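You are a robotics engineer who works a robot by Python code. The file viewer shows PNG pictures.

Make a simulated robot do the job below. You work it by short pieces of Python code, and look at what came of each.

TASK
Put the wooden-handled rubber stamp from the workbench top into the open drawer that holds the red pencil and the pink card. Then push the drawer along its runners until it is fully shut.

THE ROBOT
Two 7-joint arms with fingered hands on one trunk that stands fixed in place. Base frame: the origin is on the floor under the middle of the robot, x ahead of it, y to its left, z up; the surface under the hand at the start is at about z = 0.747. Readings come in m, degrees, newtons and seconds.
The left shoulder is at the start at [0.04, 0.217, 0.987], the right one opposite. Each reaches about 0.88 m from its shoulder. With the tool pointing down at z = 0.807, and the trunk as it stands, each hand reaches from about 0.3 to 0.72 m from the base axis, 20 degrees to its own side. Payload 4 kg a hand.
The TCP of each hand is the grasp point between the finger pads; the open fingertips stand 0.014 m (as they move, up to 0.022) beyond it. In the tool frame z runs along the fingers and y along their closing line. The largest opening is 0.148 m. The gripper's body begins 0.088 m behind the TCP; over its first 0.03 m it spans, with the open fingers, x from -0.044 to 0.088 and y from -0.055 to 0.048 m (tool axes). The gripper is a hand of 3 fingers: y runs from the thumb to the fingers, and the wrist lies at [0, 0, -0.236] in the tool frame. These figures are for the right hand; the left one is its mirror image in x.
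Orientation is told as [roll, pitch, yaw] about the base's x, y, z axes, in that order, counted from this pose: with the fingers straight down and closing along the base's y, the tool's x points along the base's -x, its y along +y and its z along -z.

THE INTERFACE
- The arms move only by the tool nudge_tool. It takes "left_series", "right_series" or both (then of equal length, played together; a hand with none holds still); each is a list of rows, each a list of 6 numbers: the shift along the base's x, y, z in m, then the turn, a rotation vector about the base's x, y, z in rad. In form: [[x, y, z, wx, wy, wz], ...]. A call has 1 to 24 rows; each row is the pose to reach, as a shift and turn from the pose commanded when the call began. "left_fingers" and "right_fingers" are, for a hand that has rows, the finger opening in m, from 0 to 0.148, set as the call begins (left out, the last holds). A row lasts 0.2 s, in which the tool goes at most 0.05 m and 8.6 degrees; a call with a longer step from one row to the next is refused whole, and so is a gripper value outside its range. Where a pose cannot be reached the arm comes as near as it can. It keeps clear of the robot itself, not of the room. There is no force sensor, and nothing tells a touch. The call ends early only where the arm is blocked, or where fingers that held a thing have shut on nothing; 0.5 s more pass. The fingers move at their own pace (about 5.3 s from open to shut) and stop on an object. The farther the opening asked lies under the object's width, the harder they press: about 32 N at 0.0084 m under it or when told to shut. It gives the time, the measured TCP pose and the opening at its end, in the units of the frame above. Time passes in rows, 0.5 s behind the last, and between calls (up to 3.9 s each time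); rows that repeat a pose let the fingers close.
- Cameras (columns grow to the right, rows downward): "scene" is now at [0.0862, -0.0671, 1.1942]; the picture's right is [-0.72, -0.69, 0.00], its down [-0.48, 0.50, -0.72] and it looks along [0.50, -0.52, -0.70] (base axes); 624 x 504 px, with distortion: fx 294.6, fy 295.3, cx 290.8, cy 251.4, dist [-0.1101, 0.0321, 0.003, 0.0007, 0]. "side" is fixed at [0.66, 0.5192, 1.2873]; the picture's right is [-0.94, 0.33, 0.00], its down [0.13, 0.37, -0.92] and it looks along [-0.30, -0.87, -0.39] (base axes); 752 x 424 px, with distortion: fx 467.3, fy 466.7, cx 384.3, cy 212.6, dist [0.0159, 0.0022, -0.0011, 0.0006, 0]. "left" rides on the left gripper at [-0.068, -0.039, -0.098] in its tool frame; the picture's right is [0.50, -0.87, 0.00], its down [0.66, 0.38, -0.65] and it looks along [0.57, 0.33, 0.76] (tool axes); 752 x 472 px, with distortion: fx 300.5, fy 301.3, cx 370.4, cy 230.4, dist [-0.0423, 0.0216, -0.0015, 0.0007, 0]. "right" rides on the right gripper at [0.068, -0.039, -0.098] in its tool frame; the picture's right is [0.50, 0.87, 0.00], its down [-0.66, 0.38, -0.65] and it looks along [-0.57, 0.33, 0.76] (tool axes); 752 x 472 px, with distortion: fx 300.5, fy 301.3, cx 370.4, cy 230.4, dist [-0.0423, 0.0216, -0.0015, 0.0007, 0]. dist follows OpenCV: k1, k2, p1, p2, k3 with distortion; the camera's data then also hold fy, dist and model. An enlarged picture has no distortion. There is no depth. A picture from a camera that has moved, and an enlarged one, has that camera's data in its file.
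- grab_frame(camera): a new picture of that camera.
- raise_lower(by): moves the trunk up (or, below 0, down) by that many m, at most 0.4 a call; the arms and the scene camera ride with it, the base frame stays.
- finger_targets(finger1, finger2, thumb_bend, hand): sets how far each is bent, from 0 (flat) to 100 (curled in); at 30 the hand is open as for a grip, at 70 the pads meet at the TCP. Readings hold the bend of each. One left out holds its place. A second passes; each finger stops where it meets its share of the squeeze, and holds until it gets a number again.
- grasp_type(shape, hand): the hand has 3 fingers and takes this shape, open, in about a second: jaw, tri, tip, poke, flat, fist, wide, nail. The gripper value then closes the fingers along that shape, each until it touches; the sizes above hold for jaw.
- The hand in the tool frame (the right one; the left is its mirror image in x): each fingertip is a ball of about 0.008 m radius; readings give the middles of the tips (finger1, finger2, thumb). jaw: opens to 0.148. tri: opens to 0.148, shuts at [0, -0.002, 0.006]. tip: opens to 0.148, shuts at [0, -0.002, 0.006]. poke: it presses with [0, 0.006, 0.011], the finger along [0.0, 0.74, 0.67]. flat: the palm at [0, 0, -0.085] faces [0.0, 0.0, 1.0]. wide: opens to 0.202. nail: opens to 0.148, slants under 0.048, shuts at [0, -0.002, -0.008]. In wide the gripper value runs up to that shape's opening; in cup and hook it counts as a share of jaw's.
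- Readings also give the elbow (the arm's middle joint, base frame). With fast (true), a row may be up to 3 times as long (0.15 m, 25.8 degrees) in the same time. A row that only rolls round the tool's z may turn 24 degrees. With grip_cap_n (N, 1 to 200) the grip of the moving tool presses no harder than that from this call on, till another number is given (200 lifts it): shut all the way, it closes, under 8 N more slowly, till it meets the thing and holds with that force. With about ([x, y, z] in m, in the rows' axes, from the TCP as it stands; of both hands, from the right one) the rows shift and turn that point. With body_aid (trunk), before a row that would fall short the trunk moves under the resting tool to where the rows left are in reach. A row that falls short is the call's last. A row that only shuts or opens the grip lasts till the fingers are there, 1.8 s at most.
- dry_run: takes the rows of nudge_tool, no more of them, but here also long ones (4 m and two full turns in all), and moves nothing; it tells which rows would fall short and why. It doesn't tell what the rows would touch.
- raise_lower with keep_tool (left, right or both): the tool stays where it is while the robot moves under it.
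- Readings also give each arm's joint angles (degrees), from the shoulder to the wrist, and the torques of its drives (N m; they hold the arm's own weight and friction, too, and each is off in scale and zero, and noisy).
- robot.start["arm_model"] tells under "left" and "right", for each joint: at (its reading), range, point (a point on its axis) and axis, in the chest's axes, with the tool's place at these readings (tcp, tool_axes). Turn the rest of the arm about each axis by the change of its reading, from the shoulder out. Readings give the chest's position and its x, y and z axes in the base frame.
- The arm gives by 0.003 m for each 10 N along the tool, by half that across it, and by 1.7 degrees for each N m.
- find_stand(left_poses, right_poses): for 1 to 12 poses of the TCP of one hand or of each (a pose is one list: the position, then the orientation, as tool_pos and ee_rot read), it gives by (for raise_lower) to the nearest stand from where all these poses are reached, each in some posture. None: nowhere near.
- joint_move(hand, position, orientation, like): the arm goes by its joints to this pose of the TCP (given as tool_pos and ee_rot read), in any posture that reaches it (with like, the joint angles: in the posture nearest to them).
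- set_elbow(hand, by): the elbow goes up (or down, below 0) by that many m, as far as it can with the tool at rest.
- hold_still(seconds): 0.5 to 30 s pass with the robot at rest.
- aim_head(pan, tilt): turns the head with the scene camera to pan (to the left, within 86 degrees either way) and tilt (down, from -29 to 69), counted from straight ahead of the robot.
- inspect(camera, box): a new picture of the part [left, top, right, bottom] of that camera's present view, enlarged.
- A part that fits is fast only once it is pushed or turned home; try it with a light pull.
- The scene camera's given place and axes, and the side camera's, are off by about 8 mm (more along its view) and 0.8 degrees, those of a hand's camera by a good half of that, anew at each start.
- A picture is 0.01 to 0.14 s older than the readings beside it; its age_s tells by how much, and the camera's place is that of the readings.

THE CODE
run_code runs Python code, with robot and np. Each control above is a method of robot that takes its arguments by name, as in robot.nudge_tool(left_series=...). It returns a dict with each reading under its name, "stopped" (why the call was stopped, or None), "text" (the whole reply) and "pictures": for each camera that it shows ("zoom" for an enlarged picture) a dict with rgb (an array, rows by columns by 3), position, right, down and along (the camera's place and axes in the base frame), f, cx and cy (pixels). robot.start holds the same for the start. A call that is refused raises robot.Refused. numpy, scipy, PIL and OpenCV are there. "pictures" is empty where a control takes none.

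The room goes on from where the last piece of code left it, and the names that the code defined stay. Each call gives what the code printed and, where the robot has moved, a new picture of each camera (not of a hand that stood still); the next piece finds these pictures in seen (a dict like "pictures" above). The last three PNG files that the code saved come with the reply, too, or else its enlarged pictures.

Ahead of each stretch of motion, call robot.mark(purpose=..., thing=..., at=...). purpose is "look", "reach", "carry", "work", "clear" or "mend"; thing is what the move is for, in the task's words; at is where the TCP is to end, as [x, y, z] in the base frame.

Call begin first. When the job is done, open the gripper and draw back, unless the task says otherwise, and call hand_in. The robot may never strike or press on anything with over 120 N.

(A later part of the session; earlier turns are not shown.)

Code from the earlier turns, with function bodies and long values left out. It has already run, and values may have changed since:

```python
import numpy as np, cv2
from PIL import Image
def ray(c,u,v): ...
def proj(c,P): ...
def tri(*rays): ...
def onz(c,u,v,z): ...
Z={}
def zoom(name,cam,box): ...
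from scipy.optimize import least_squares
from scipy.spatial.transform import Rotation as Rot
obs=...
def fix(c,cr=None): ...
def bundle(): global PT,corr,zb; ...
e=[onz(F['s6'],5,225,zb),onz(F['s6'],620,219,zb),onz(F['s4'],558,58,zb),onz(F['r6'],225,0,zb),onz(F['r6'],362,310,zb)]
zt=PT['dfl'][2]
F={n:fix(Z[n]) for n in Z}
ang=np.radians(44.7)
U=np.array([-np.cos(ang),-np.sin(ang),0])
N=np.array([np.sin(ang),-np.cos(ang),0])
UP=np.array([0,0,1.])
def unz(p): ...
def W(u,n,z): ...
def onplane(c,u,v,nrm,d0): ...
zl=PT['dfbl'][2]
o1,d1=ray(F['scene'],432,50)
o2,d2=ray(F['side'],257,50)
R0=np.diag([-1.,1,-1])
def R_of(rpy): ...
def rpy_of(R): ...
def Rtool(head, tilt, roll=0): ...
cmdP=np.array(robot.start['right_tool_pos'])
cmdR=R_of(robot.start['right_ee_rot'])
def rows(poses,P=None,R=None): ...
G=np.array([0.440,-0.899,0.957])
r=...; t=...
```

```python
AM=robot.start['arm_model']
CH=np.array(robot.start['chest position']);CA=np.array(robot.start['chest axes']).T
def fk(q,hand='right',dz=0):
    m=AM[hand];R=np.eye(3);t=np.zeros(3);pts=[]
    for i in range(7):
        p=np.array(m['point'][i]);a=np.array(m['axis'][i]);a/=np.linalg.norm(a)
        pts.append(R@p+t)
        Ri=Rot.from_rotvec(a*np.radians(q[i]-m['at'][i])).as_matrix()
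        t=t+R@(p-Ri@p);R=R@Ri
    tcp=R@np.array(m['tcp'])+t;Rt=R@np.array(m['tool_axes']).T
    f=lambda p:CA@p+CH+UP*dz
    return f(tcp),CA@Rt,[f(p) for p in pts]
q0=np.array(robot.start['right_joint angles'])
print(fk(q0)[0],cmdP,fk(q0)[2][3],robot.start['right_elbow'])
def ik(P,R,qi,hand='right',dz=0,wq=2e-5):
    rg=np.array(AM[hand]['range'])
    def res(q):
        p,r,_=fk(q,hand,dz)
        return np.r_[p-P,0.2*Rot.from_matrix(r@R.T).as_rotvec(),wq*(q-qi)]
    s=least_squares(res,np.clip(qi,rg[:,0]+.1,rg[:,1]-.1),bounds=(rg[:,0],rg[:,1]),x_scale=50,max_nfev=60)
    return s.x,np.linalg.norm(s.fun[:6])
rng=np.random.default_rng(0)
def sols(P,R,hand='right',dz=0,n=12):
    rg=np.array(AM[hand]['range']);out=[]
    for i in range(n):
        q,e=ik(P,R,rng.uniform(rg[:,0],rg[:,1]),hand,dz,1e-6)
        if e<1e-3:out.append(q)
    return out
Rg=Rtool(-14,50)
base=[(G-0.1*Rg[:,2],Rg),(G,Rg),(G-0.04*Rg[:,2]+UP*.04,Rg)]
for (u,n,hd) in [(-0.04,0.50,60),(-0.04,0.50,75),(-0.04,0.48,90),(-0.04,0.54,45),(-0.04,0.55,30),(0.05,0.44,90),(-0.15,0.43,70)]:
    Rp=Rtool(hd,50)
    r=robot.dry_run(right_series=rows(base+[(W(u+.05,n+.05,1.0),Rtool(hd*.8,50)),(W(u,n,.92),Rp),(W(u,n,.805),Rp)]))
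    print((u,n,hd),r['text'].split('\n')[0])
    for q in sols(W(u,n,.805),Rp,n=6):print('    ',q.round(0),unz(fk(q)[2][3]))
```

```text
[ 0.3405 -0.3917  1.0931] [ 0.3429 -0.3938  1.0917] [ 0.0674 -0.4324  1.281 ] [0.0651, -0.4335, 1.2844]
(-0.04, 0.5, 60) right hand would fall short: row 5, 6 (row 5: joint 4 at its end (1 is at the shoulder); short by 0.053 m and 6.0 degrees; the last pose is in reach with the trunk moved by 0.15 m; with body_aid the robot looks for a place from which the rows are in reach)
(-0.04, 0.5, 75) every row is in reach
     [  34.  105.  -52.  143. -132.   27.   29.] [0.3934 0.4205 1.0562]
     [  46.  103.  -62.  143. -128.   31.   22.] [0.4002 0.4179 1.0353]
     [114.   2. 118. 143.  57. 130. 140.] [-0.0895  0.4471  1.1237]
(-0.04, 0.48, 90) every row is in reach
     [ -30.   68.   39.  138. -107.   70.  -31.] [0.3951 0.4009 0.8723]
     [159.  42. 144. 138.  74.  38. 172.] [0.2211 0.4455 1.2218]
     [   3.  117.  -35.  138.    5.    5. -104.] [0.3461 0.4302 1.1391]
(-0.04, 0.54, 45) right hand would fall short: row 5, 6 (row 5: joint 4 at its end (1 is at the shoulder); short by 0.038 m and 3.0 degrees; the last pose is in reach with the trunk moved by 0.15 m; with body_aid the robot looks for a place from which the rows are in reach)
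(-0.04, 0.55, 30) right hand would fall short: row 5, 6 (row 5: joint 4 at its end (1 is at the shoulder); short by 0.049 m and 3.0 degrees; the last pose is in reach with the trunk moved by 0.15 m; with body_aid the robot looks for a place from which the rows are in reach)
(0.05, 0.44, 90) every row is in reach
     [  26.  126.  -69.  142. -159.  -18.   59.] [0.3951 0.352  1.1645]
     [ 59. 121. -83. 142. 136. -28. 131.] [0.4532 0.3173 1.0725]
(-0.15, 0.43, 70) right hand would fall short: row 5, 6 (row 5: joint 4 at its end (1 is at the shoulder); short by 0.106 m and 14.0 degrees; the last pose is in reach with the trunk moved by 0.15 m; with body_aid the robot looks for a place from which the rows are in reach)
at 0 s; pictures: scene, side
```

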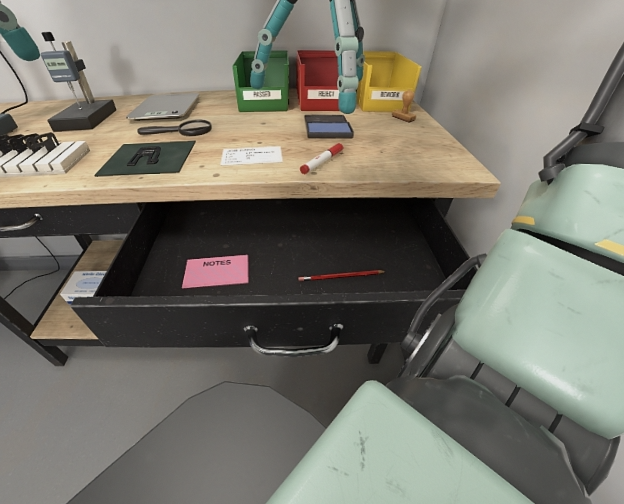

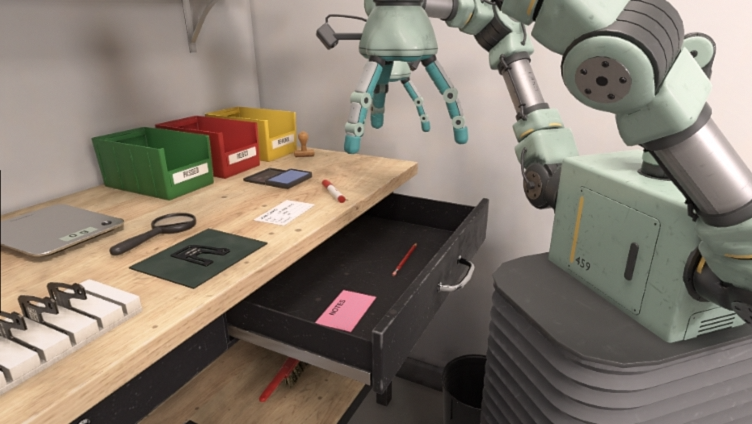

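```python
def planeof(c,a,b):
    o,d1=ray(c,*a);_,d2=ray(c,*b);n=np.cross(d1,d2);n/=np.linalg.norm(n);return n,n@o
n1,d1=planeof(F['d7'],(160,75),(610,220));n2,d2=planeof(F['s3'],(134,314),(268,90))
for n in (0.4,0.6):print('side wall top',unz(np.linalg.solve(np.array([n1,n2,N]),[d1,d2,n])))
print('right wall top',unz(onplane(F['d8'],460,158,U,0.285)),unz(onplane(F['d8'],232,120,U,0.285)),'floor edge',unz(onz(F['d8'],400,228,.747)))
from scipy.spatial.transform import Slerp
def sim(poses,q,P,R,k=6):
    for p,r in poses:
        sl=Slerp([0,1],Rot.from_matrix([R,r]))
        for s in np.linspace(0,1,k+1)[1:]:
            q,e=ik(P+(p-P)*s,sl(s).as_matrix(),q)
        P,R=p,r;pts=fk(q)[2]
        print('  ',unz(p),q.round(0),'err %.4f'%e,'elbow',unz(pts[3]),'wrist',unz(pts[5]))
    return q
T=48
Rg=Rtool(-14,T);Rp=Rtool(-22,T)
plan=[(G-0.1*Rg[:,2],Rg),(G,Rg),(G-0.03*Rg[:,2]+UP*.03,Rg),(W(.04,.55,1.0),Rp),(W(-.04,.54,.88),Rp),(W(-.04,.54,.805),Rp),
 (W(-.06,.49,.86),Rp),(W(-.11,.41,.90),Rtool(-22,42)),(W(-.15,.31,.89),Rtool(-22,38)),(W(-.15,.315,.80),Rtool(-22,40)),(W(-.15,.50,.79),Rtool(-5,75)),(W(-.15,.645,.785),Rtool(0,85))]
print(robot.dry_run(right_series=rows(plan))['text'])
sim(plan,q0,cmdP,cmdR);
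```

```text
side wall top [-0.3163  0.4     0.8278]
side wall top [-0.3167  0.6     0.8285]
right wall top [0.285  0.3891 0.8381] [0.285  0.6244 0.8379] floor edge [0.3025 0.4482 0.747 ]
right hand would fall short: row 8, 9, 10, 11, 12 (row 8: joint 1, 2, 5, 6 at its end (1 is at the shoulder); short by 0.076 m and 4.0 degrees; another posture of the arm reaches the last pose; with body_aid the robot looks for a place from which the rows are in reach)
right fingertips at the last pose, as now bent (base frame): [[0.511, -0.403, 0.745], [0.612, -0.303, 0.745], [0.569, -0.361, 0.868]]
   [0.3016 0.8764 1.0239] [  -1.  116.   -6.   65. -112.   66.   25.] err 0.0000 elbow [0.332  0.4392 1.1442] wrist [0.2592 0.7064 1.1816]
   [0.3196 0.9485 0.957 ] [-37. 114.  16.  38. -93.  54.  11.] err 0.0000 elbow [0.2723 0.4999 1.0932] wrist [0.2772 0.7785 1.1147]
   [0.3142 0.9269 1.0071] [-24. 116.   9.  44. -99.  61.  13.] err 0.0000 elbow [0.2861 0.4809 1.1236] wrist [0.2718 0.7569 1.1647]
   [0.04 0.55 1.  ] [  -5.  147.   17.  136. -116.   97.   98.] err 0.0000 elbow [0.2177 0.3604 1.2923] wrist [-0.0256  0.3876  1.1577]
   [-0.04  0.54  0.88] [ -41.  147.   37.  136. -133.  112.  117.] err 0.0000 elbow [0.0934 0.471  1.2102] wrist [-0.1057  0.3776  1.0377]
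   [-0.04   0.54   0.805] [ -55.  147.   37.  137. -145.  115.  126.] err 0.0000 elbow [0.0594 0.5045 1.149 ] wrist [-0.1057  0.3776  0.9627]
   [-0.06  0.49  0.86] [ -58.  147.   58.  140. -147.  140.  112.] err 0.0000 elbow [0.0497 0.5053 1.1433] wrist [-0.1257  0.3276  1.0177]
   [-0.11  0.41  0.9 ] [ -66.  147.   88.  137. -150.  162.   94.] err 0.0326 elbow [0.0358 0.5139 1.116 ] wrist [-0.1384  0.2966  1.0931]
   [-0.15  0.31  0.89] [ -62.  147.   90.  139. -115.  124.  126.] err 0.0932 elbow [0.0439 0.5058 1.1394] wrist [-0.1205  0.281   1.1171]
   [-0.15   0.315  0.8  ] [ -66.  147.   76.  143. -121.  111.  136.] err 0.1041 elbow [0.0349 0.5157 1.1105] wrist [-0.1197  0.2938  1.0404]
   [-0.15  0.5   0.79] [ -65.  147.   53.  136. -164.  127.  105.] err 0.0978 elbow [0.0385 0.5183 1.106 ] wrist [-0.1329  0.3495  0.964 ]
   [-0.15   0.645  0.785] [ -61.  147.   35.  117. -164.  103.  107.] err 0.0964 elbow [0.0487 0.5163 1.1177] wrist [-0.15    0.4625  0.9288]
at 0 s; pictures: scene, side
```

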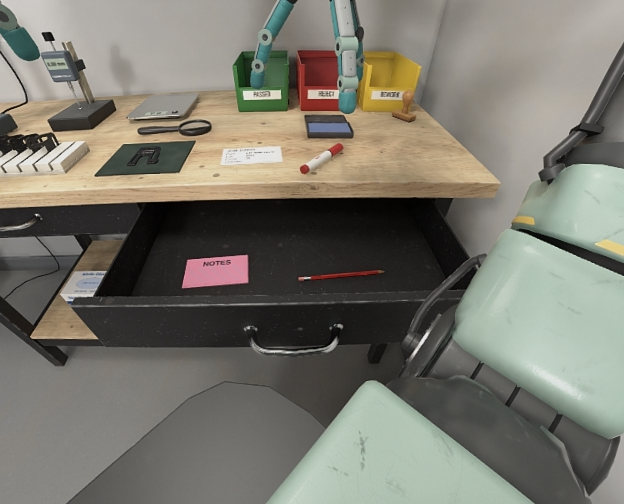

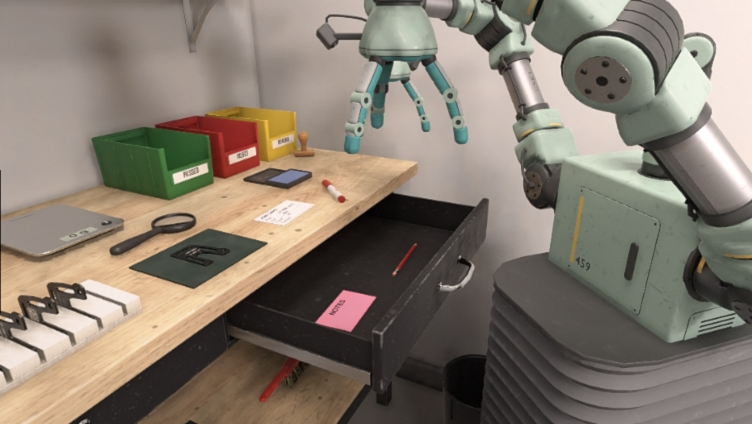

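```python
LP=np.array(robot.start['left_tool_pos']);LR=R_of(robot.start['left_ee_rot']);ql0=np.array(robot.start['left_joint angles'])
def sim(poses,q,P,R,k=6,hand='right'):
    for p,r in poses:
        sl=Slerp([0,1],Rot.from_matrix([R,r]))
        for s in np.linspace(0,1,k+1)[1:]:
            q,e=ik(P+(p-P)*s,sl(s).as_matrix(),q,hand)
        P,R=p,r;pts=fk(q,hand)[2]
        print('  ',unz(p),q.round(0),'err %.4f'%e,'elbow',pts[3].round(2),'wrist',pts[5].round(2))
    return q
for (u,n0,n1,hd,t0,t1) in [(-0.14,.33,.642,-30,50,80),(-0.14,.33,.642,-30,80,80),(-0.14,.33,.642,-15,50,80),(-0.004,.285,.596,-45,45,65),(-0.004,.285,.596,-30,35,60),(-0.004,.285,.596,-10,25,60)]:
    pl=[(W(u-.03,n0-.02,.92),Rtool(hd,t0*.8)),(W(u,n0,.79),Rtool(hd,t0)),(W(u,(n0+n1)/2,.79),Rtool(hd,(t0+t1)/2)),(W(u,n1,.79),Rtool(hd,t1))]
    print((u,hd,t0,t1),robot.dry_run(left_series=rows(pl,LP,LR))['text'].split('\n')[0])
    sim(pl,ql0,LP,LR,hand='left')
print('pedestal',[tri(ray(F['scene'],226,381),ray(F['side'],*uv)) for uv in [(495,265),(492,290)]])
```

```text
(-0.14, -30, 50, 80) every row is in reach
   [-0.17  0.31  0.92] [  99.   19.  -74.  131. -120.   80.   20.] err 0.0000 elbow [0.39 0.31 1.05] wrist [0.3  0.05 1.1 ]
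   [-0.14  0.33  0.79] [  77.   17.  -88.  136. -156.   73.   30.] err 0.0000 elbow [0.39 0.3  0.91] wrist [0.29 0.04 0.94]
   [-0.14   0.486  0.79 ] [  69.    8.  -84.  106. -150.   45.   21.] err 0.0000 elbow [0.38 0.24 0.86] wrist [ 0.39 -0.04  0.89]
   [-0.14   0.642  0.79 ] [  78.  -12. -104.   59. -120.   -7.   29.] err 0.0000 elbow [0.38 0.11 0.91] wrist [ 0.49 -0.13  0.83]
(-0.14, -30, 80, 80) left hand would fall short: row 2 (row 2: joint 4 at its end (1 is at the shoulder); short by 0.124 m and 15.0 degrees; another posture of the arm reaches the last pose; with body_aid the robot looks for a place from which the rows are in reach)
   [-0.17  0.31  0.92] [  79.   26.  -67.  143. -145.   71.   27.] err 0.0000 elbow [0.38 0.35 0.93] wrist [0.29 0.1  1.02]
   [-0.14  0.33  0.79] [  34.   23.  -64.  136. -164.   50.    4.] err 0.0000 elbow [0.24 0.34 0.71] wrist [0.27 0.09 0.83]
   [-0.14   0.486  0.79 ] [  47.    7.  -67.  105. -150.   38.   -1.] err 0.0000 elbow [0.32 0.24 0.75] wrist [ 0.38 -0.02  0.83]
   [-0.14   0.642  0.79 ] [ 60. -13. -70.  59. -99.  22. -41.] err 0.0000 elbow [0.35 0.11 0.82] wrist [ 0.49 -0.13  0.83]
(-0.14, -15, 50, 80) left hand would fall short: row 2, 3, 4 (row 2: joint 4, 5 at its end (1 is at the shoulder); short by 0.03 m and 2.0 degrees; another posture of the arm reaches the last pose; with body_aid the robot looks for a place from which the rows are in reach)
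   [-0.17  0.31  0.92] [ 103.   14.  -76.  135. -131.   90.   40.] err 0.0000 elbow [0.39 0.28 1.08] wrist [0.26 0.03 1.1 ]
   [-0.14  0.33  0.79] [  94.    9. -101.  138. -164.   78.   61.] err 0.0141 elbow [0.41 0.25 1.01] wrist [0.26 0.02 0.96]
   [-0.14   0.486  0.79 ] [  70.    5.  -84.  108. -164.   60.   33.] err 0.0220 elbow [0.39 0.22 0.86] wrist [ 0.36 -0.06  0.9 ]
   [-0.14   0.642  0.79 ] [  43.  -21.  -50.   69. -162.   36.  -13.] err 0.0000 elbow [0.28 0.07 0.76] wrist [ 0.44 -0.16  0.83]
(-0.004, -45, 45, 65) every row is in reach
   [-0.034  0.265  0.92 ] [ 105.   -0.  -72.  133. -117.   80.   28.] err 0.0000 elbow [0.39 0.19 1.09] wrist [ 0.21 -0.03  1.11]
   [-0.004  0.285  0.79 ] [  85.   -3.  -94.  138. -155.   76.   38.] err 0.0000 elbow [0.4  0.16 0.96] wrist [ 0.2  -0.03  0.96]
   [-0.004   0.4405  0.79  ] [  80.   -6.  -92.  107. -141.   50.   21.] err 0.0000 elbow [0.39 0.15 0.92] wrist [ 0.31 -0.12  0.93]
   [-0.004  0.596  0.79 ] [  73.  -20.  -86.   64. -102.   32.  -24.] err 0.0000 elbow [0.36 0.07 0.89] wrist [ 0.42 -0.21  0.89]
(-0.004, -30, 35, 60) every row is in reach
   [-0.034  0.265  0.92 ] [ 112.   -6.  -73.  129. -115.   89.   41.] err 0.0000 elbow [0.37 0.15 1.13] wrist [ 0.18 -0.06  1.13]
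   [-0.004  0.285  0.79 ] [  98.  -14.  -95.  135. -149.   85.   58.] err 0.0000 elbow [0.38 0.1  1.03] wrist [ 0.17 -0.07  0.98]
   [-0.004   0.4405  0.79  ] [  90.  -13.  -97.  109. -151.   64.   45.] err 0.0000 elbow [0.39 0.11 0.98] wrist [ 0.27 -0.14  0.95]
   [-0.004  0.596  0.79 ] [  82.  -22.  -96.   73. -140.   36.   31.] err 0.0000 elbow [0.37 0.05 0.93] wrist [ 0.37 -0.22  0.91]
(-0.004, -10, 25, 60) left hand would fall short: row 2, 3, 4 (row 2: the arm would meet the robot's body; short by 0.071 m and 3.0 degrees; no clear posture reaches the last pose from here; it does with the tool turned by [-12.0, -2.0, -9.0] degrees about the base axes; with body_aid the robot looks for a place from which the rows are in reach)
   [-0.034  0.265  0.92 ] [ 118.  -12.  -74.  122. -111.   96.   54.] err 0.0000 elbow [0.35 0.11 1.16] wrist [ 0.16 -0.1   1.14]
   [-0.004  0.285  0.79 ] [ 107.  -22.  -93.  127. -135.   90.   72.] err 0.0000 elbow [0.35 0.05 1.08] wrist [ 0.15 -0.12  1.  ]
   [-0.004   0.4405  0.79  ] [ 102.  -23. -101.  107. -151.   77.   68.] err 0.0000 elbow [0.36 0.05 1.05] wrist [ 0.22 -0.18  0.96]
   [-0.004  0.596  0.79 ] [  81.  -23.  -95.   79. -164.   56.   52.] err 0.0215 elbow [0.36 0.05 0.93] wrist [ 0.33 -0.23  0.91]
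pedestal [(array([ 0.2289, -0.1211,  0.8765]), [0.0023, 0.0023]), (array([ 0.2407, -0.1202,  0.8327]), [0.0071, 0.0071])]
at 0 s; pictures: scene, side
```

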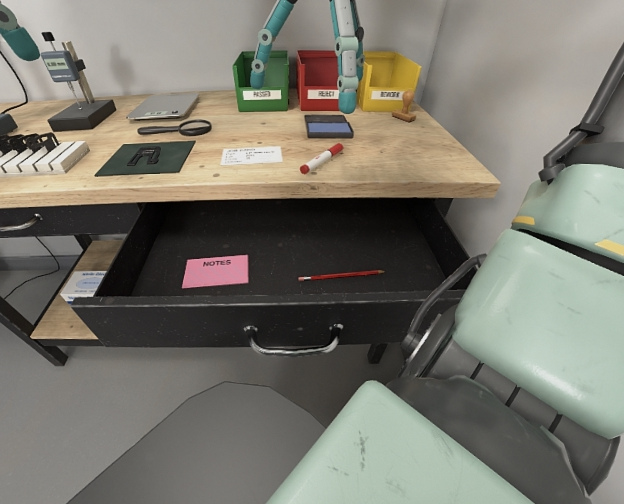

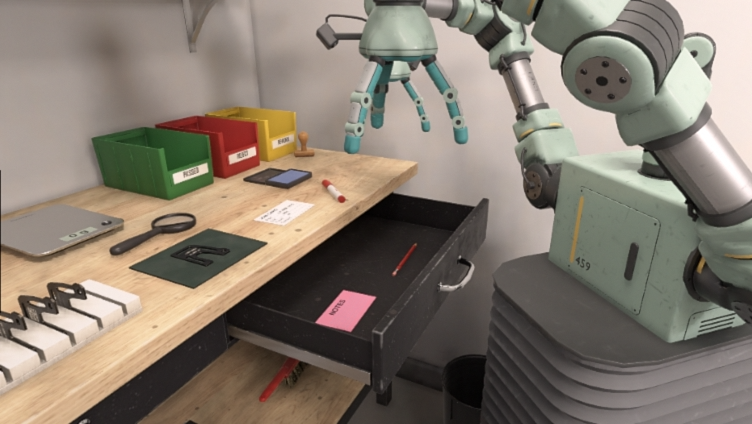

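```python
from scipy.interpolate import CubicSpline, PchipInterpolator
def profile(n,ramp=0.25):
    t=np.linspace(0,1,2001);v=np.minimum(1,np.minimum(t,1-t)/ramp);v=np.sin(v*np.pi/2)
    s=np.cumsum(v);s=(s-s[0])/(s[-1]-s[0]);return np.interp(np.arange(1,n+1)/n,t,s)
def path(way,n,ramp=0.25):
    Ps=np.array([w[0] for w in way]);Rs=Rot.from_matrix([w[1] for w in way])
    rv=(Rs*Rs[0].inv()).as_rotvec()
    L=np.r_[0,np.cumsum(np.maximum(np.linalg.norm(np.diff(Ps,axis=0),axis=1),0.25*np.linalg.norm(np.diff(rv,axis=0),axis=1)))];L/=L[-1]
    Q=np.array([unz(p) for p in Ps])
    fp=PchipInterpolator(L,Q);fr=PchipInterpolator(L,rv)
    return [(W(*fp(s)),(Rot.from_rotvec(fr(s))*Rs[0]).as_matrix()) for s in profile(n,ramp)]
def steps(ps,P,R):
    a=[(P,R)]+ps
    return max(np.linalg.norm(a[i+1][0]-a[i][0]) for i in range(len(ps))),max(np.degrees(Rot.from_matrix(a[i+1][1]@a[i][1].T).magnitude()) for i in range(len(ps)))
def report(r,h='right'):
    print('stopped',r['stopped'],'t',r['time_s'])
    print(h,'pos',r[h+'_tool_pos'],unz(np.array(r[h+'_tool_pos'])),'rot',r[h+'_ee_rot'],'w',r[h+'_width'],'bend',r[h+'_bend'])
    print(' tips',r[h+'_fingertips'])
    print(' q',r[h+'_joint angles'],'tau',r[h+'_joint torques'],'elbow',unz(np.array(r[h+'_elbow'])),'chest',r['chest position'])
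pre=G-0.06*Rg[:,2]
ps=path([(cmdP,cmdR),(G-0.06*Rg[:,2]-0.09*Rtool(-14,70)[:,2],Rtool(-17,43)),(pre,Rg)],17)
print(steps(ps,cmdP,cmdR))
d=robot.dry_run(right_series=rows(ps));print(d['text'])
if d['text'].startswith('every'):
    robot.mark(purpose='reach',thing='wooden-handled rubber stamp',at=[float(x) for x in G])
    r=robot.nudge_tool(right_series=rows(ps),right_fingers=0.056)
    cmdP,cmdR=ps[-1];report(r);print(cmdP,rpy_of(cmdR))
```

```text
(np.float64(0.03770285429054537), np.float64(5.402845498585635))
every row is in reach
right fingertips at the last pose, as now bent (base frame): [[0.344, -0.876, 0.964], [0.466, -0.803, 0.964], [0.447, -0.91, 1.056]]
stopped None t 4.8
right pos [0.4165, -0.8593, 0.9998] [0.3084 0.9038 0.9998] rot [-47.8, -0.2, 30.8] w 0.0552 bend [55.0, 55.0, 55.0]
 tips [[0.0309, 0.0185, 0.0062], [-0.031, 0.0175, 0.0058], [0.0, -0.0362, 0.006]]
 q [-9.7, 110.9, 7.1, 58.5, -117.0, 68.0, 20.0] tau [7.73, 18.38, 4.73, -0.87, -0.4, -0.75, -0.07] elbow [0.3278 0.4591 1.1146] chest [0.0028, -0.0023, 0.9863]
[ 0.4172 -0.8607  0.9971] [-48.    0.   30.7]
at 5 s; pictures: scene, right, side
```

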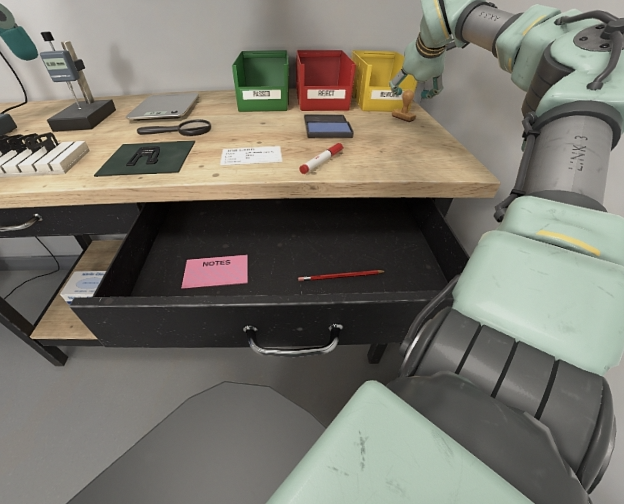

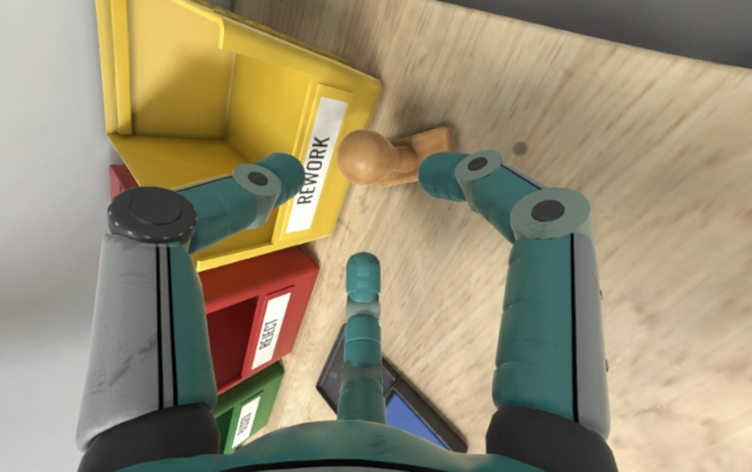

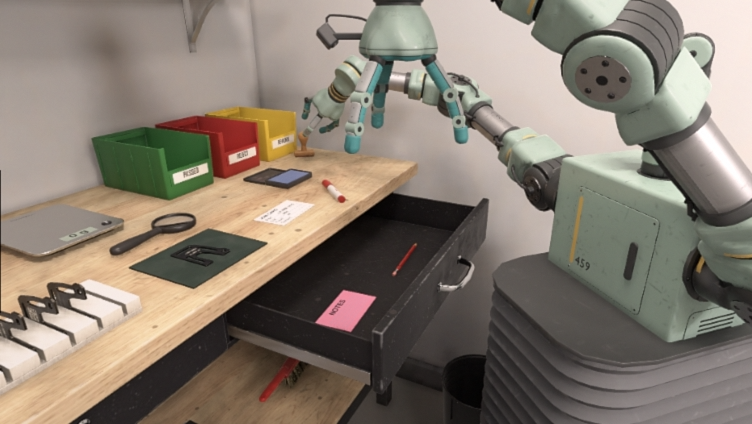

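```python
zoom('r1','right',[250,60,550,290])
zoom('sA','scene',[375,60,450,130])
zoom('dB','side',[275,85,365,170])
rr=robot.grab_frame(camera='right');report(rr)
Pm=np.array(rr['right_tool_pos']);Rm=R_of(rr['right_ee_rot'])
tips=Pm+np.array(rr['right_fingertips'])@Rm.T
for n in ('r1','sA','dB'):
    print(n,proj(fix(Z[n]),tips).round(1).tolist(),proj(fix(Z[n]),G).round(1),Z[n]['f'])
```

```text
Traceback (most recent call last):
  File "code12", line 5, in <module>
    rr=robot.grab_frame(camera='right');report(rr)
                                        ~~~~~~^^^^
  File "code11", line 17, in report
    print('stopped',r['stopped'],'t',r['time_s'])
                                     ~^^^^^^^^^^
KeyError: 'time_s'
at 5 s; pictures: 047_zoom.png, 048_zoom.png, 049_zoom.png
```

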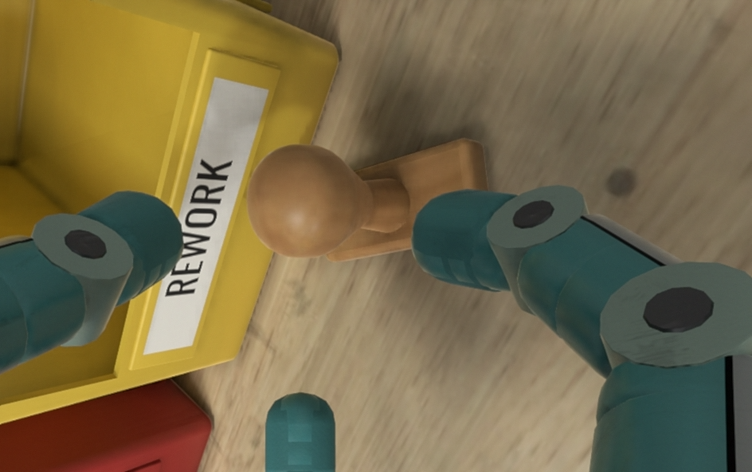

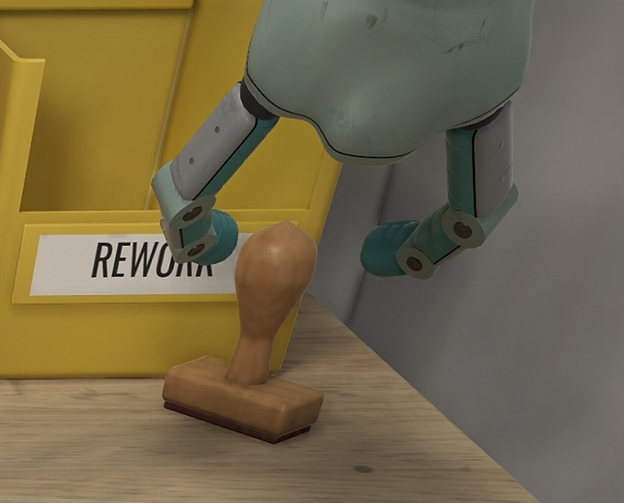

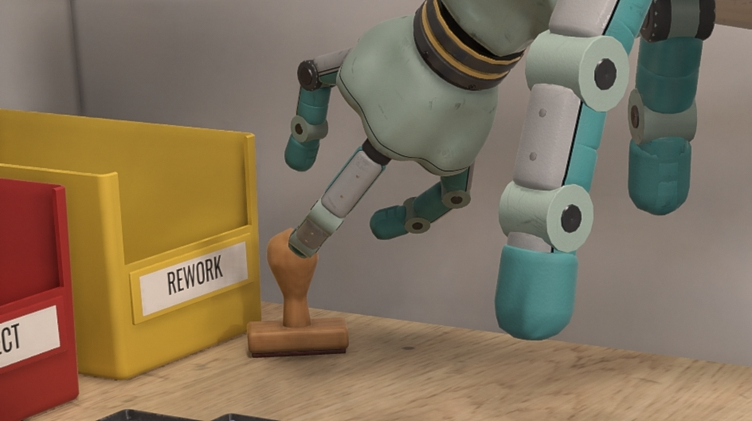

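```python
Pm=np.array(r['right_tool_pos']);Rm=R_of(r['right_ee_rot'])
tips=Pm+np.array(r['right_fingertips'])@Rm.T
print('cam from pose',Pm+Rm@np.array([.068,-.039,-.098]),Z['r1']['position'],Z['sA']['position'])
for n in ('r1','sA','dB'):
    print(n,proj(fix(Z[n]),tips).round(1).tolist(),proj(fix(Z[n]),G).round(1),Z[n]['f'])
print('raw r1',proj(Z['r1'],tips).round(1).tolist(),proj(Z['r1'],G).round(1))
print('knob',tri(ray(fix(Z['r1']),304,201),ray(fix(Z['sA']),277,265),ray(fix(Z['B']),363,151)))
print('knot',tri(ray(fix(Z['r1']),621,182),ray(fix(Z['sA']),364,469),ray(fix(Z['dB']),408,348)))
print('f1',tri(ray(fix(Z['sA']),383,256),ray(fix(Z['dB']),385,224)),tips[0])
```

```text
cam from pose [ 0.334  -0.8544  1.0943] [ 0.3348 -0.8556  1.0946] [ 0.0862 -0.0684  1.194 ]
r1 [[459.8, 251.3], [302.8, 431.3], [144.2, 248.5]] [[307.9 200.1]] 608.4
sA [[386.0, 244.2], [219.2, 230.8], [325.9, 94.8]] [[274.  269.8]] 1813.1
dB [[386.5, 220.5], [308.6, 235.8], [304.1, 153.6]] [[292.5 256.3]] 2314.3
raw r1 [[479.7, 239.8], [315.9, 425.4], [156.1, 237.9]] [[319.4 190.4]]
knob (array([ 0.4398, -0.8989,  0.9586]), [0.0004, 0.0006, 0.0006])
knot (array([ 0.3734, -0.8824,  0.897 ]), [0.0002, 0.0004, 0.0004])
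f1 (array([ 0.3865, -0.8704,  0.9783]), [0.001, 0.001]) [ 0.386  -0.8684  0.9818]
at 5 s; pictures: none, as the robot has not moved
```

```python
K=np.array([0.4398,-0.8989,0.958]);Gp=K-0.004*Rg[:,2]
ps=path([(cmdP,cmdR),(Gp,Rg)],5,0.4)
robot.mark(purpose='reach',thing='wooden-handled rubber stamp',at=[float(x) for x in Gp])
r=robot.nudge_tool(right_series=rows(ps));cmdP,cmdR=ps[-1];report(r)
zoom('r2','right',[250,100,550,330])
if r['stopped'] is None and np.linalg.norm(np.array(r['right_tool_pos'])-Gp)<0.005:
    r=robot.nudge_tool(right_series=[[0]*6],right_fingers=0.0,grip_cap_n=12);report(r)
    zoom('r3','right',[250,100,550,330]);zoom('dC','side',[275,95,365,170])
```

```text
stopped None t 6.3
right pos [0.4383, -0.8954, 0.9627] [0.3183 0.9447 0.9627] rot [-47.7, -0.2, 30.7] w 0.0552 bend [55.0, 55.0, 55.0]
 tips [[0.0309, 0.0185, 0.0062], [-0.031, 0.0175, 0.0058], [0.0, -0.0362, 0.006]]
 q [-32.1, 112.0, 18.8, 42.2, -102.9, 58.3, 13.5] tau [8.75, 16.96, 4.16, -2.39, -0.2, -1.02, -0.1] elbow [0.2868 0.4939 1.0943] chest [0.0032, -0.0025, 0.9863]
stopped None t 8.2
right pos [0.4384, -0.8954, 0.9627] [0.3182 0.9448 0.9627] rot [-47.7, -0.2, 30.7] w 0.0268 bend [63.0, 63.0, 63.0]
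 tips [[0.0191, 0.011, 0.0054], [-0.0181, 0.0102, 0.0058], [0.0001, -0.0199, 0.0053]]
 q [-32.1, 112.0, 18.8, 42.2, -102.9, 58.3, 13.5] tau [8.83, 16.71, 4.16, -1.94, -0.22, -0.99, -0.09] elbow [0.2868 0.4939 1.0943] chest [0.0031, -0.0024, 0.9863]
at 8 s; pictures: scene, right, side, 052_zoom.png, 054_zoom.png, 055_zoom.png
```

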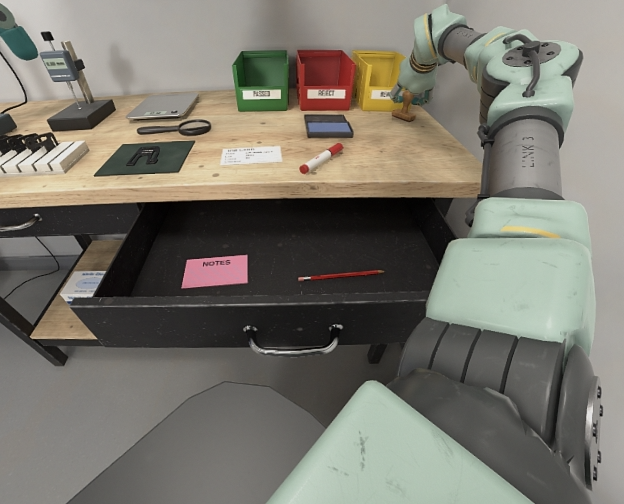

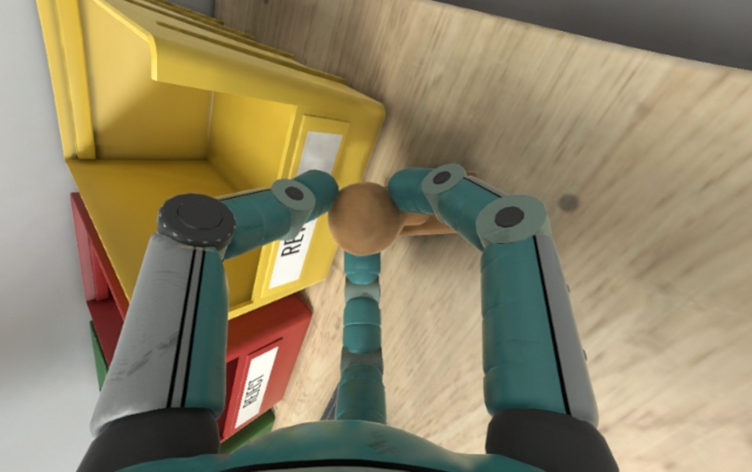

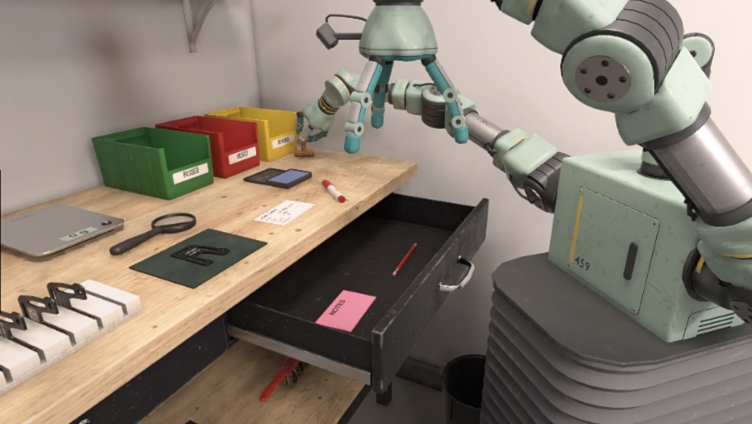

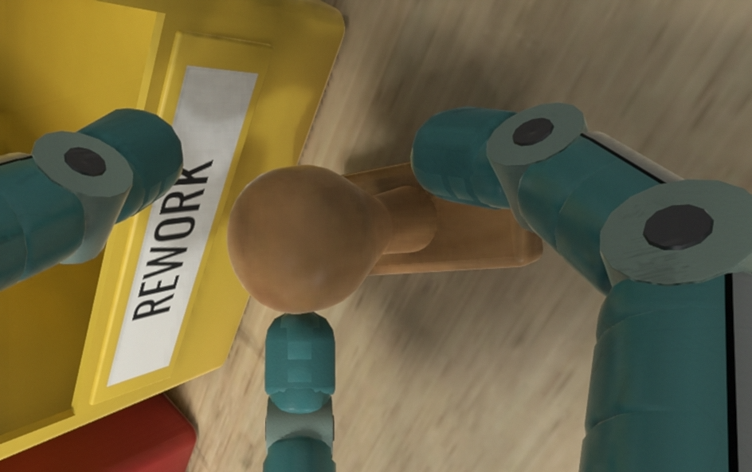

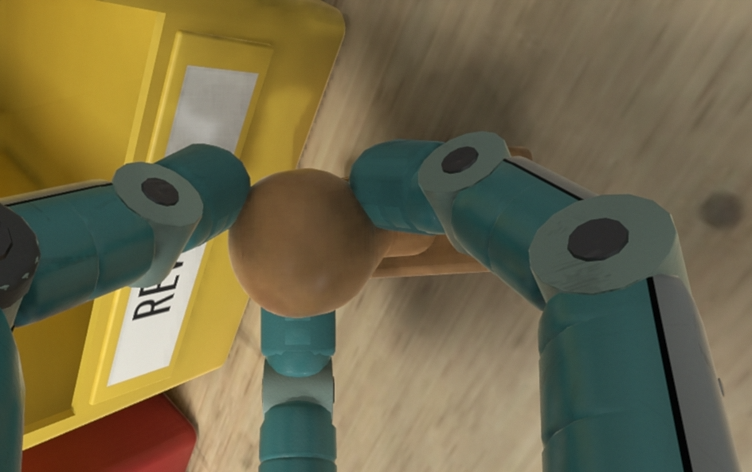

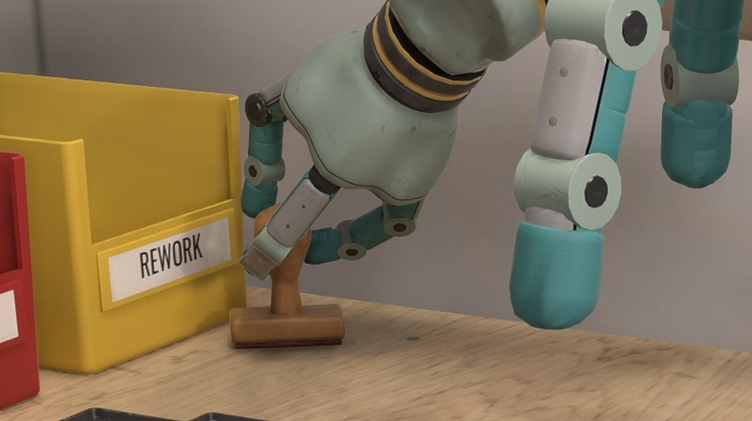

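```python
Rp=Rtool(-20,T)
g=unz(cmdP);PL=W(-0.035,0.537,0.809)
way=[(cmdP,cmdR),(W(g[0]-.012,g[1]-.04,1.0),Rg),(W(.13,.69,1.005),Rtool(-18,T)),(W(.0,.555,.985),Rp),(W(-.033,.538,.915),Rp),(PL+UP*.025,Rp)]
ps=path(way,24,0.22)
print(steps(ps,cmdP,cmdR));print(np.array([unz(p) for p,_ in ps]))
d=robot.dry_run(right_series=rows(ps));print(d['text'])
d2=robot.dry_run(right_series=rows(ps[1:]+[(PL,Rp)]));print(d2['text'])
if d['text'].startswith('every') and d2['text'].startswith('every'):
    robot.mark(purpose='carry',thing='wooden-handled rubber stamp',at=[float(x) for x in PL])
    r=robot.nudge_tool(right_series=rows(ps));cmdP,cmdR=ps[-1];report(r);print(r['text'][:300],cmdP,rpy_of(cmdR))
    zoom('r4','right',[250,100,550,330]);zoom('dD','side',[310,200,450,320])
```

```text
(np.float64(0.03855869076436644), np.float64(0.6501867355813675))
[[ 0.3182  0.9419  0.9649]
 [ 0.3158  0.9319  0.978 ]
 [ 0.3108  0.9159  0.9955]
 [ 0.3023  0.8947  1.0006]
 [ 0.2885  0.87    1.0018]
 [ 0.2701  0.8439  1.0028]
 [ 0.2484  0.8172  1.0036]
 [ 0.2245  0.7903  1.0042]
 [ 0.1993  0.7635  1.0046]
 [ 0.1738  0.7368  1.0048]
 [ 0.1489  0.7107  1.005 ]
 [ 0.1256  0.6851  1.005 ]
 [ 0.1015  0.6576  1.0041]
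 [ 0.0761  0.6287  1.0019]
 [ 0.0508  0.601   0.9984]
 [ 0.0271  0.5771  0.9936]
 [ 0.0064  0.5593  0.9875]
 [-0.0117  0.5484  0.9736]
 [-0.028   0.5404  0.9396]
 [-0.0334  0.5378  0.906 ]
 [-0.0344  0.5373  0.8776]
 [-0.0349  0.5371  0.8544]
 [-0.035   0.537   0.8392]
 [-0.035   0.537   0.834 ]]
every row is in reach
right fingertips at the last pose, as now bent (base frame): [[0.383, -0.361, 0.823], [0.417, -0.346, 0.824], [0.409, -0.371, 0.847]]
every row is in reach
right fingertips at the last pose, as now bent (base frame): [[0.383, -0.361, 0.798], [0.417, -0.346, 0.799], [0.409, -0.371, 0.822]]
stopped None t 14.1
right pos [0.4015, -0.3553, 0.836] [-0.0355  0.535   0.836 ] rot [-47.7, -0.1, 24.9] w 0.0271 bend [63.0, 64.0, 63.0]
 tips [[0.0182, 0.0096, 0.0061], [-0.018, 0.0108, 0.0052], [0.0001, -0.0199, 0.0053]]
 q [-50.7, 143.8, 40.9, 140.7, -145.3, 119.6, 119.4] tau [11.85, 2.97, 3.56, -0.41, -0.3, 0.09, -0.04] elbow [0.085  0.5014 1.1646] chest [0.0047, -0.0015, 0.9873]
time_s: 14.1
left_tool_pos: [0.4505, -0.0433, 1.1574]
left_ee_rot: [0.2, 0.1, 0.0]
left_width: 0.1477
left_shape: jaw
left_bend: [30.0, 30.0, 30.0]
left_fingertips: [[-0.0709, 0.0402, 0.0052], [0.0714, 0.0406, 0.0064], [-0.0004, -0.0815, 0.0066]]
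left_joint angles: [142.2, -10.2, -114.8, 35.8, -95.6 [ 0.4026 -0.3571  0.834 ] [-48.    0.   24.7]
at 14 s; pictures: scene, right, side, 060_zoom.png, 061_zoom.png
```

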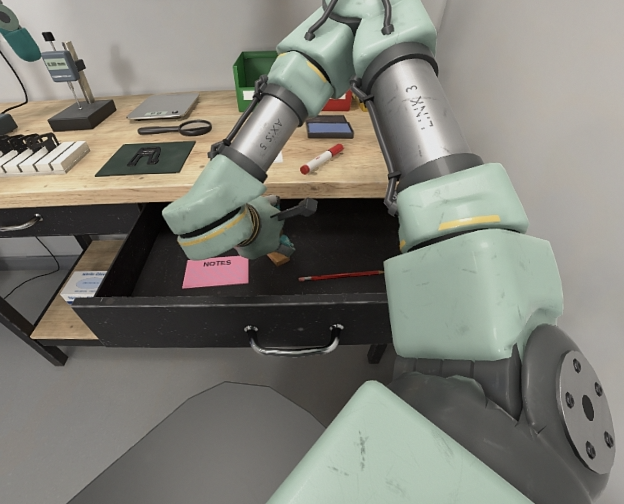

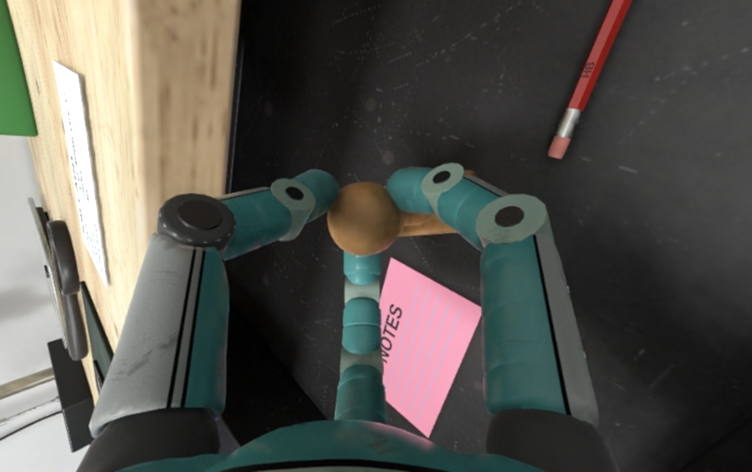

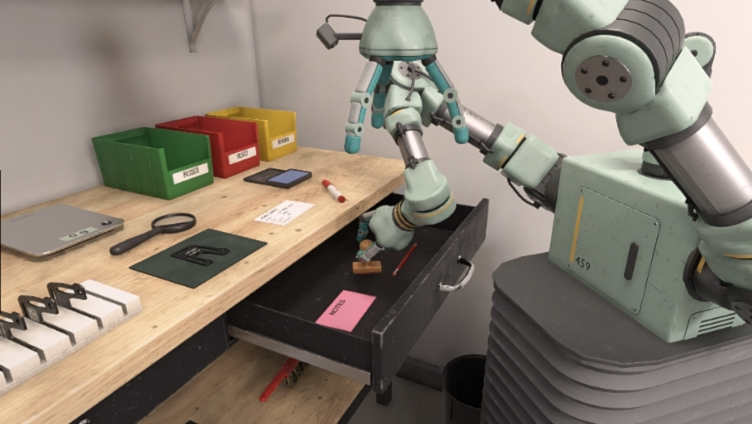

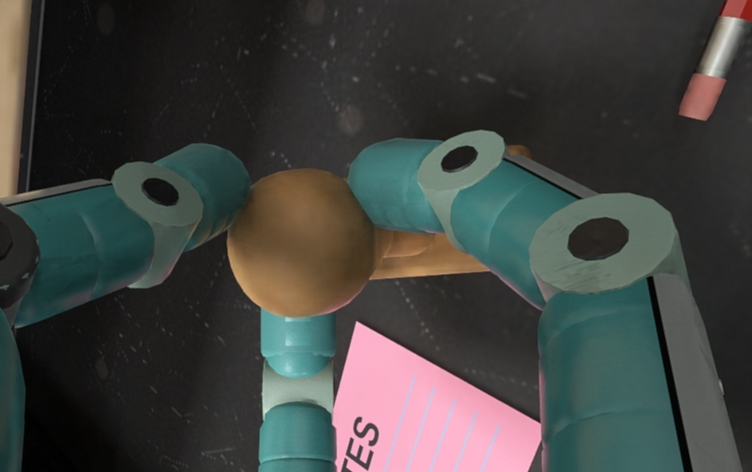

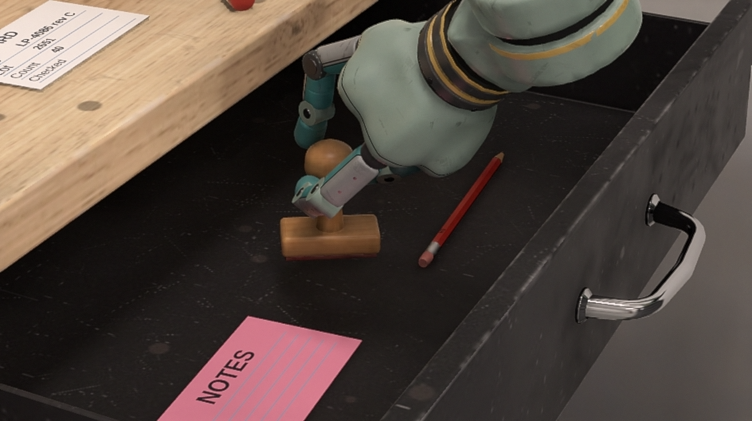

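```python
c=fix(Z['r4']);dD=fix(Z['dD'])
print('cam',unz(c['position']))
print('card',tri(ray(c,356,321),ray(dD,247,316),ray(F['s3'],517,214)))
print('card by hand cam only',tri(ray(c,356,321),ray(F['r6'],373,160)))
c5=zoom('r5','right',[130,0,400,330])
im=np.clip((c5['rgb']/255.)**0.45*255,0,255).astype(np.uint8);Image.fromarray(im).save('r5g.png')
full=robot.grab_frame(camera='right')['pictures']['right'];full['cam']='right';Z['rf']=full
im=np.clip((full['rgb']/255.)**0.4*255,0,255).astype(np.uint8);Image.fromarray(im).resize((1504,944),Image.LANCZOS).save('rfg.png')
for uv in [(242,20),(236,100),(231,180)]:
    print(unz(onz(fix(full),*uv,.747)),unz(onplane(fix(full),*uv,N,.675)))
print(unz(onz(c,43,0,.747)),unz(onz(c,29,190,.747)),unz(onplane(c,29,190,N,.675)),unz(onplane(c,18,190,N,.605)))
```

```text
cam [0.0145 0.4669 0.9306]
card (array([ 0.4646, -0.3347,  0.7471]), [0.0009, 0.0003, 0.0008])
card by hand cam only (array([ 0.4604, -0.3354,  0.7533]), [0.0007, 0.0007])
[0.0407 0.8305 0.747 ] [0.0295 0.675  0.8255]
[-0.0399  0.8272  0.747 ] [-0.0169  0.675   0.8246]
[-0.1366  0.8212  0.747 ] [-0.0743  0.675   0.8228]
[-0.0386  0.8225  0.747 ] [-0.1533  0.8191  0.747 ] [-0.0846  0.675   0.8221] [-0.0511  0.605   0.8614]
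at 14 s; pictures: r5g.png, rfg.png
```

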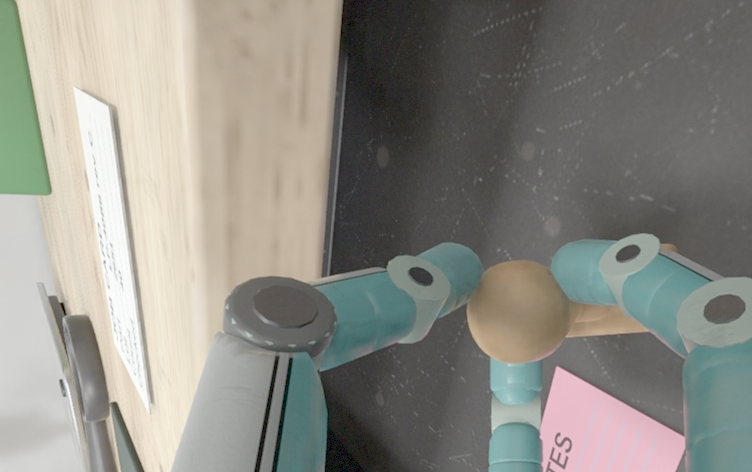

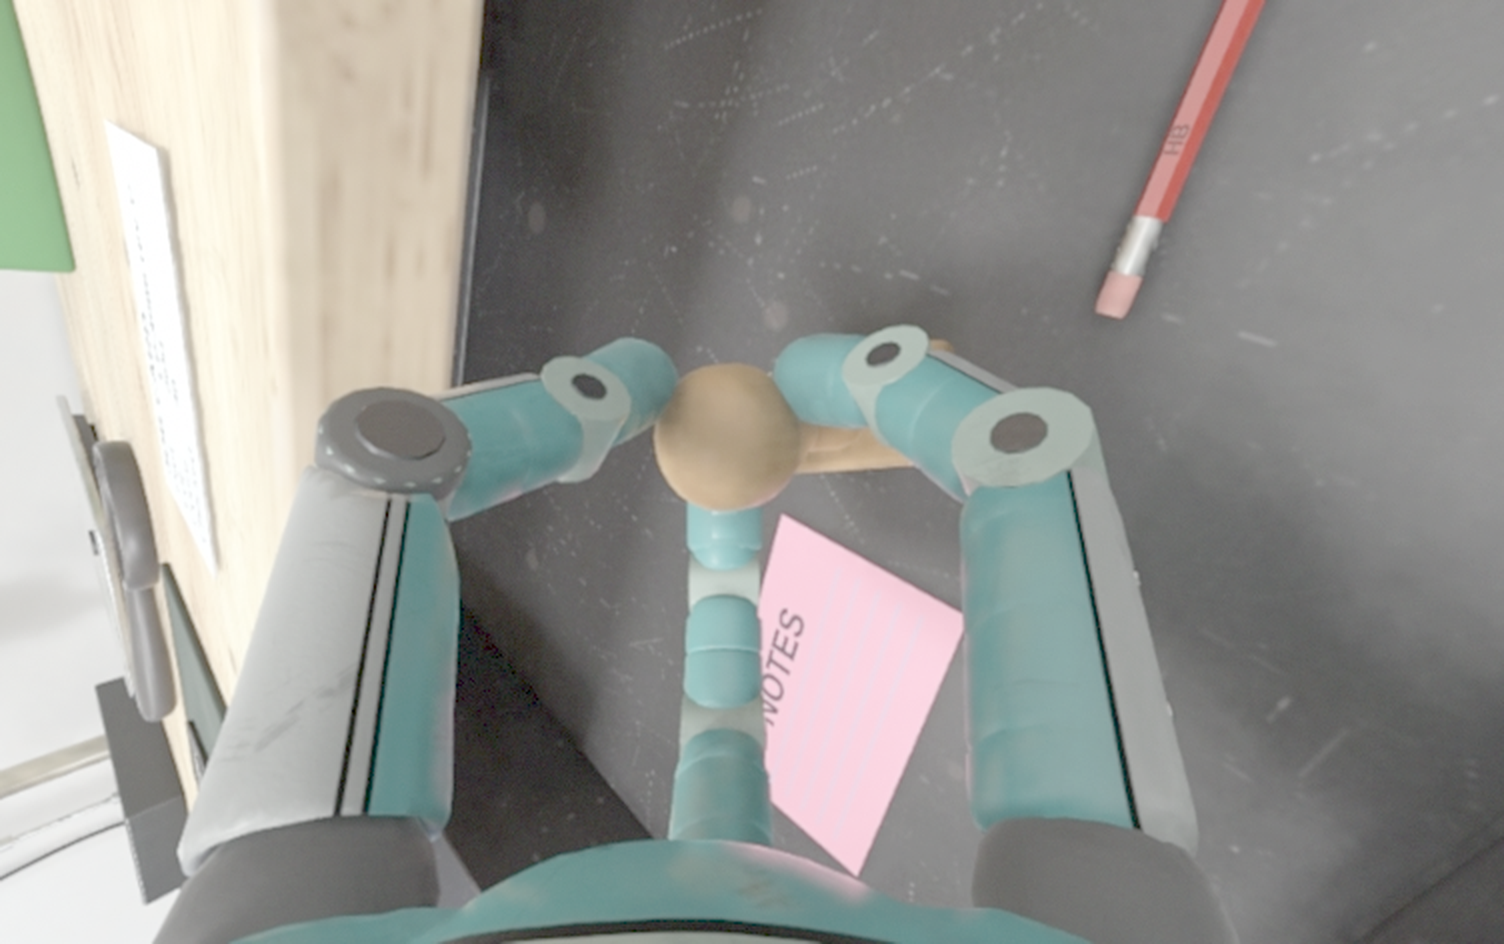

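```python
ps=path([(cmdP,cmdR),(PL,Rp)],4,0.45)
r=robot.nudge_tool(right_series=rows(ps));cmdP,cmdR=ps[-1];report(r)
full2=robot.grab_frame(camera='right')['pictures']['right'];full2['cam']='right';Z['rf2']=full2
im=np.clip((full2['rgb']/255.)**0.5*255,0,255).astype(np.uint8);Image.fromarray(im).resize((1504,944),Image.LANCZOS).save('rfg2.png')
Image.fromarray(zoom('r7','right',[250,100,550,330])['rgb']).save('r7.png')
im=zoom('dE','side',[335,240,405,295])['rgb'];Image.fromarray(np.clip((im/255.)**0.6*255,0,255).astype(np.uint8)).save('dE.png')
```

```text
stopped None t 15.4
right pos [0.4005, -0.3567, 0.8097] [-0.0338  0.5353  0.8097] rot [-47.7, -0.1, 24.9] w 0.0271 bend [63.0, 64.0, 63.0]
 tips [[0.0182, 0.0096, 0.0061], [-0.018, 0.0108, 0.0052], [0.0001, -0.0199, 0.0053]]
 q [-54.8, 144.5, 39.4, 140.9, -148.7, 119.2, 123.0] tau [12.37, 3.59, 3.55, 0.62, -0.26, 0.28, -0.05] elbow [0.0738 0.5084 1.1467] chest [0.0047, -0.0016, 0.9873]
at 15 s; pictures: scene, right, side, rfg2.png, r7.png, dE.png
```

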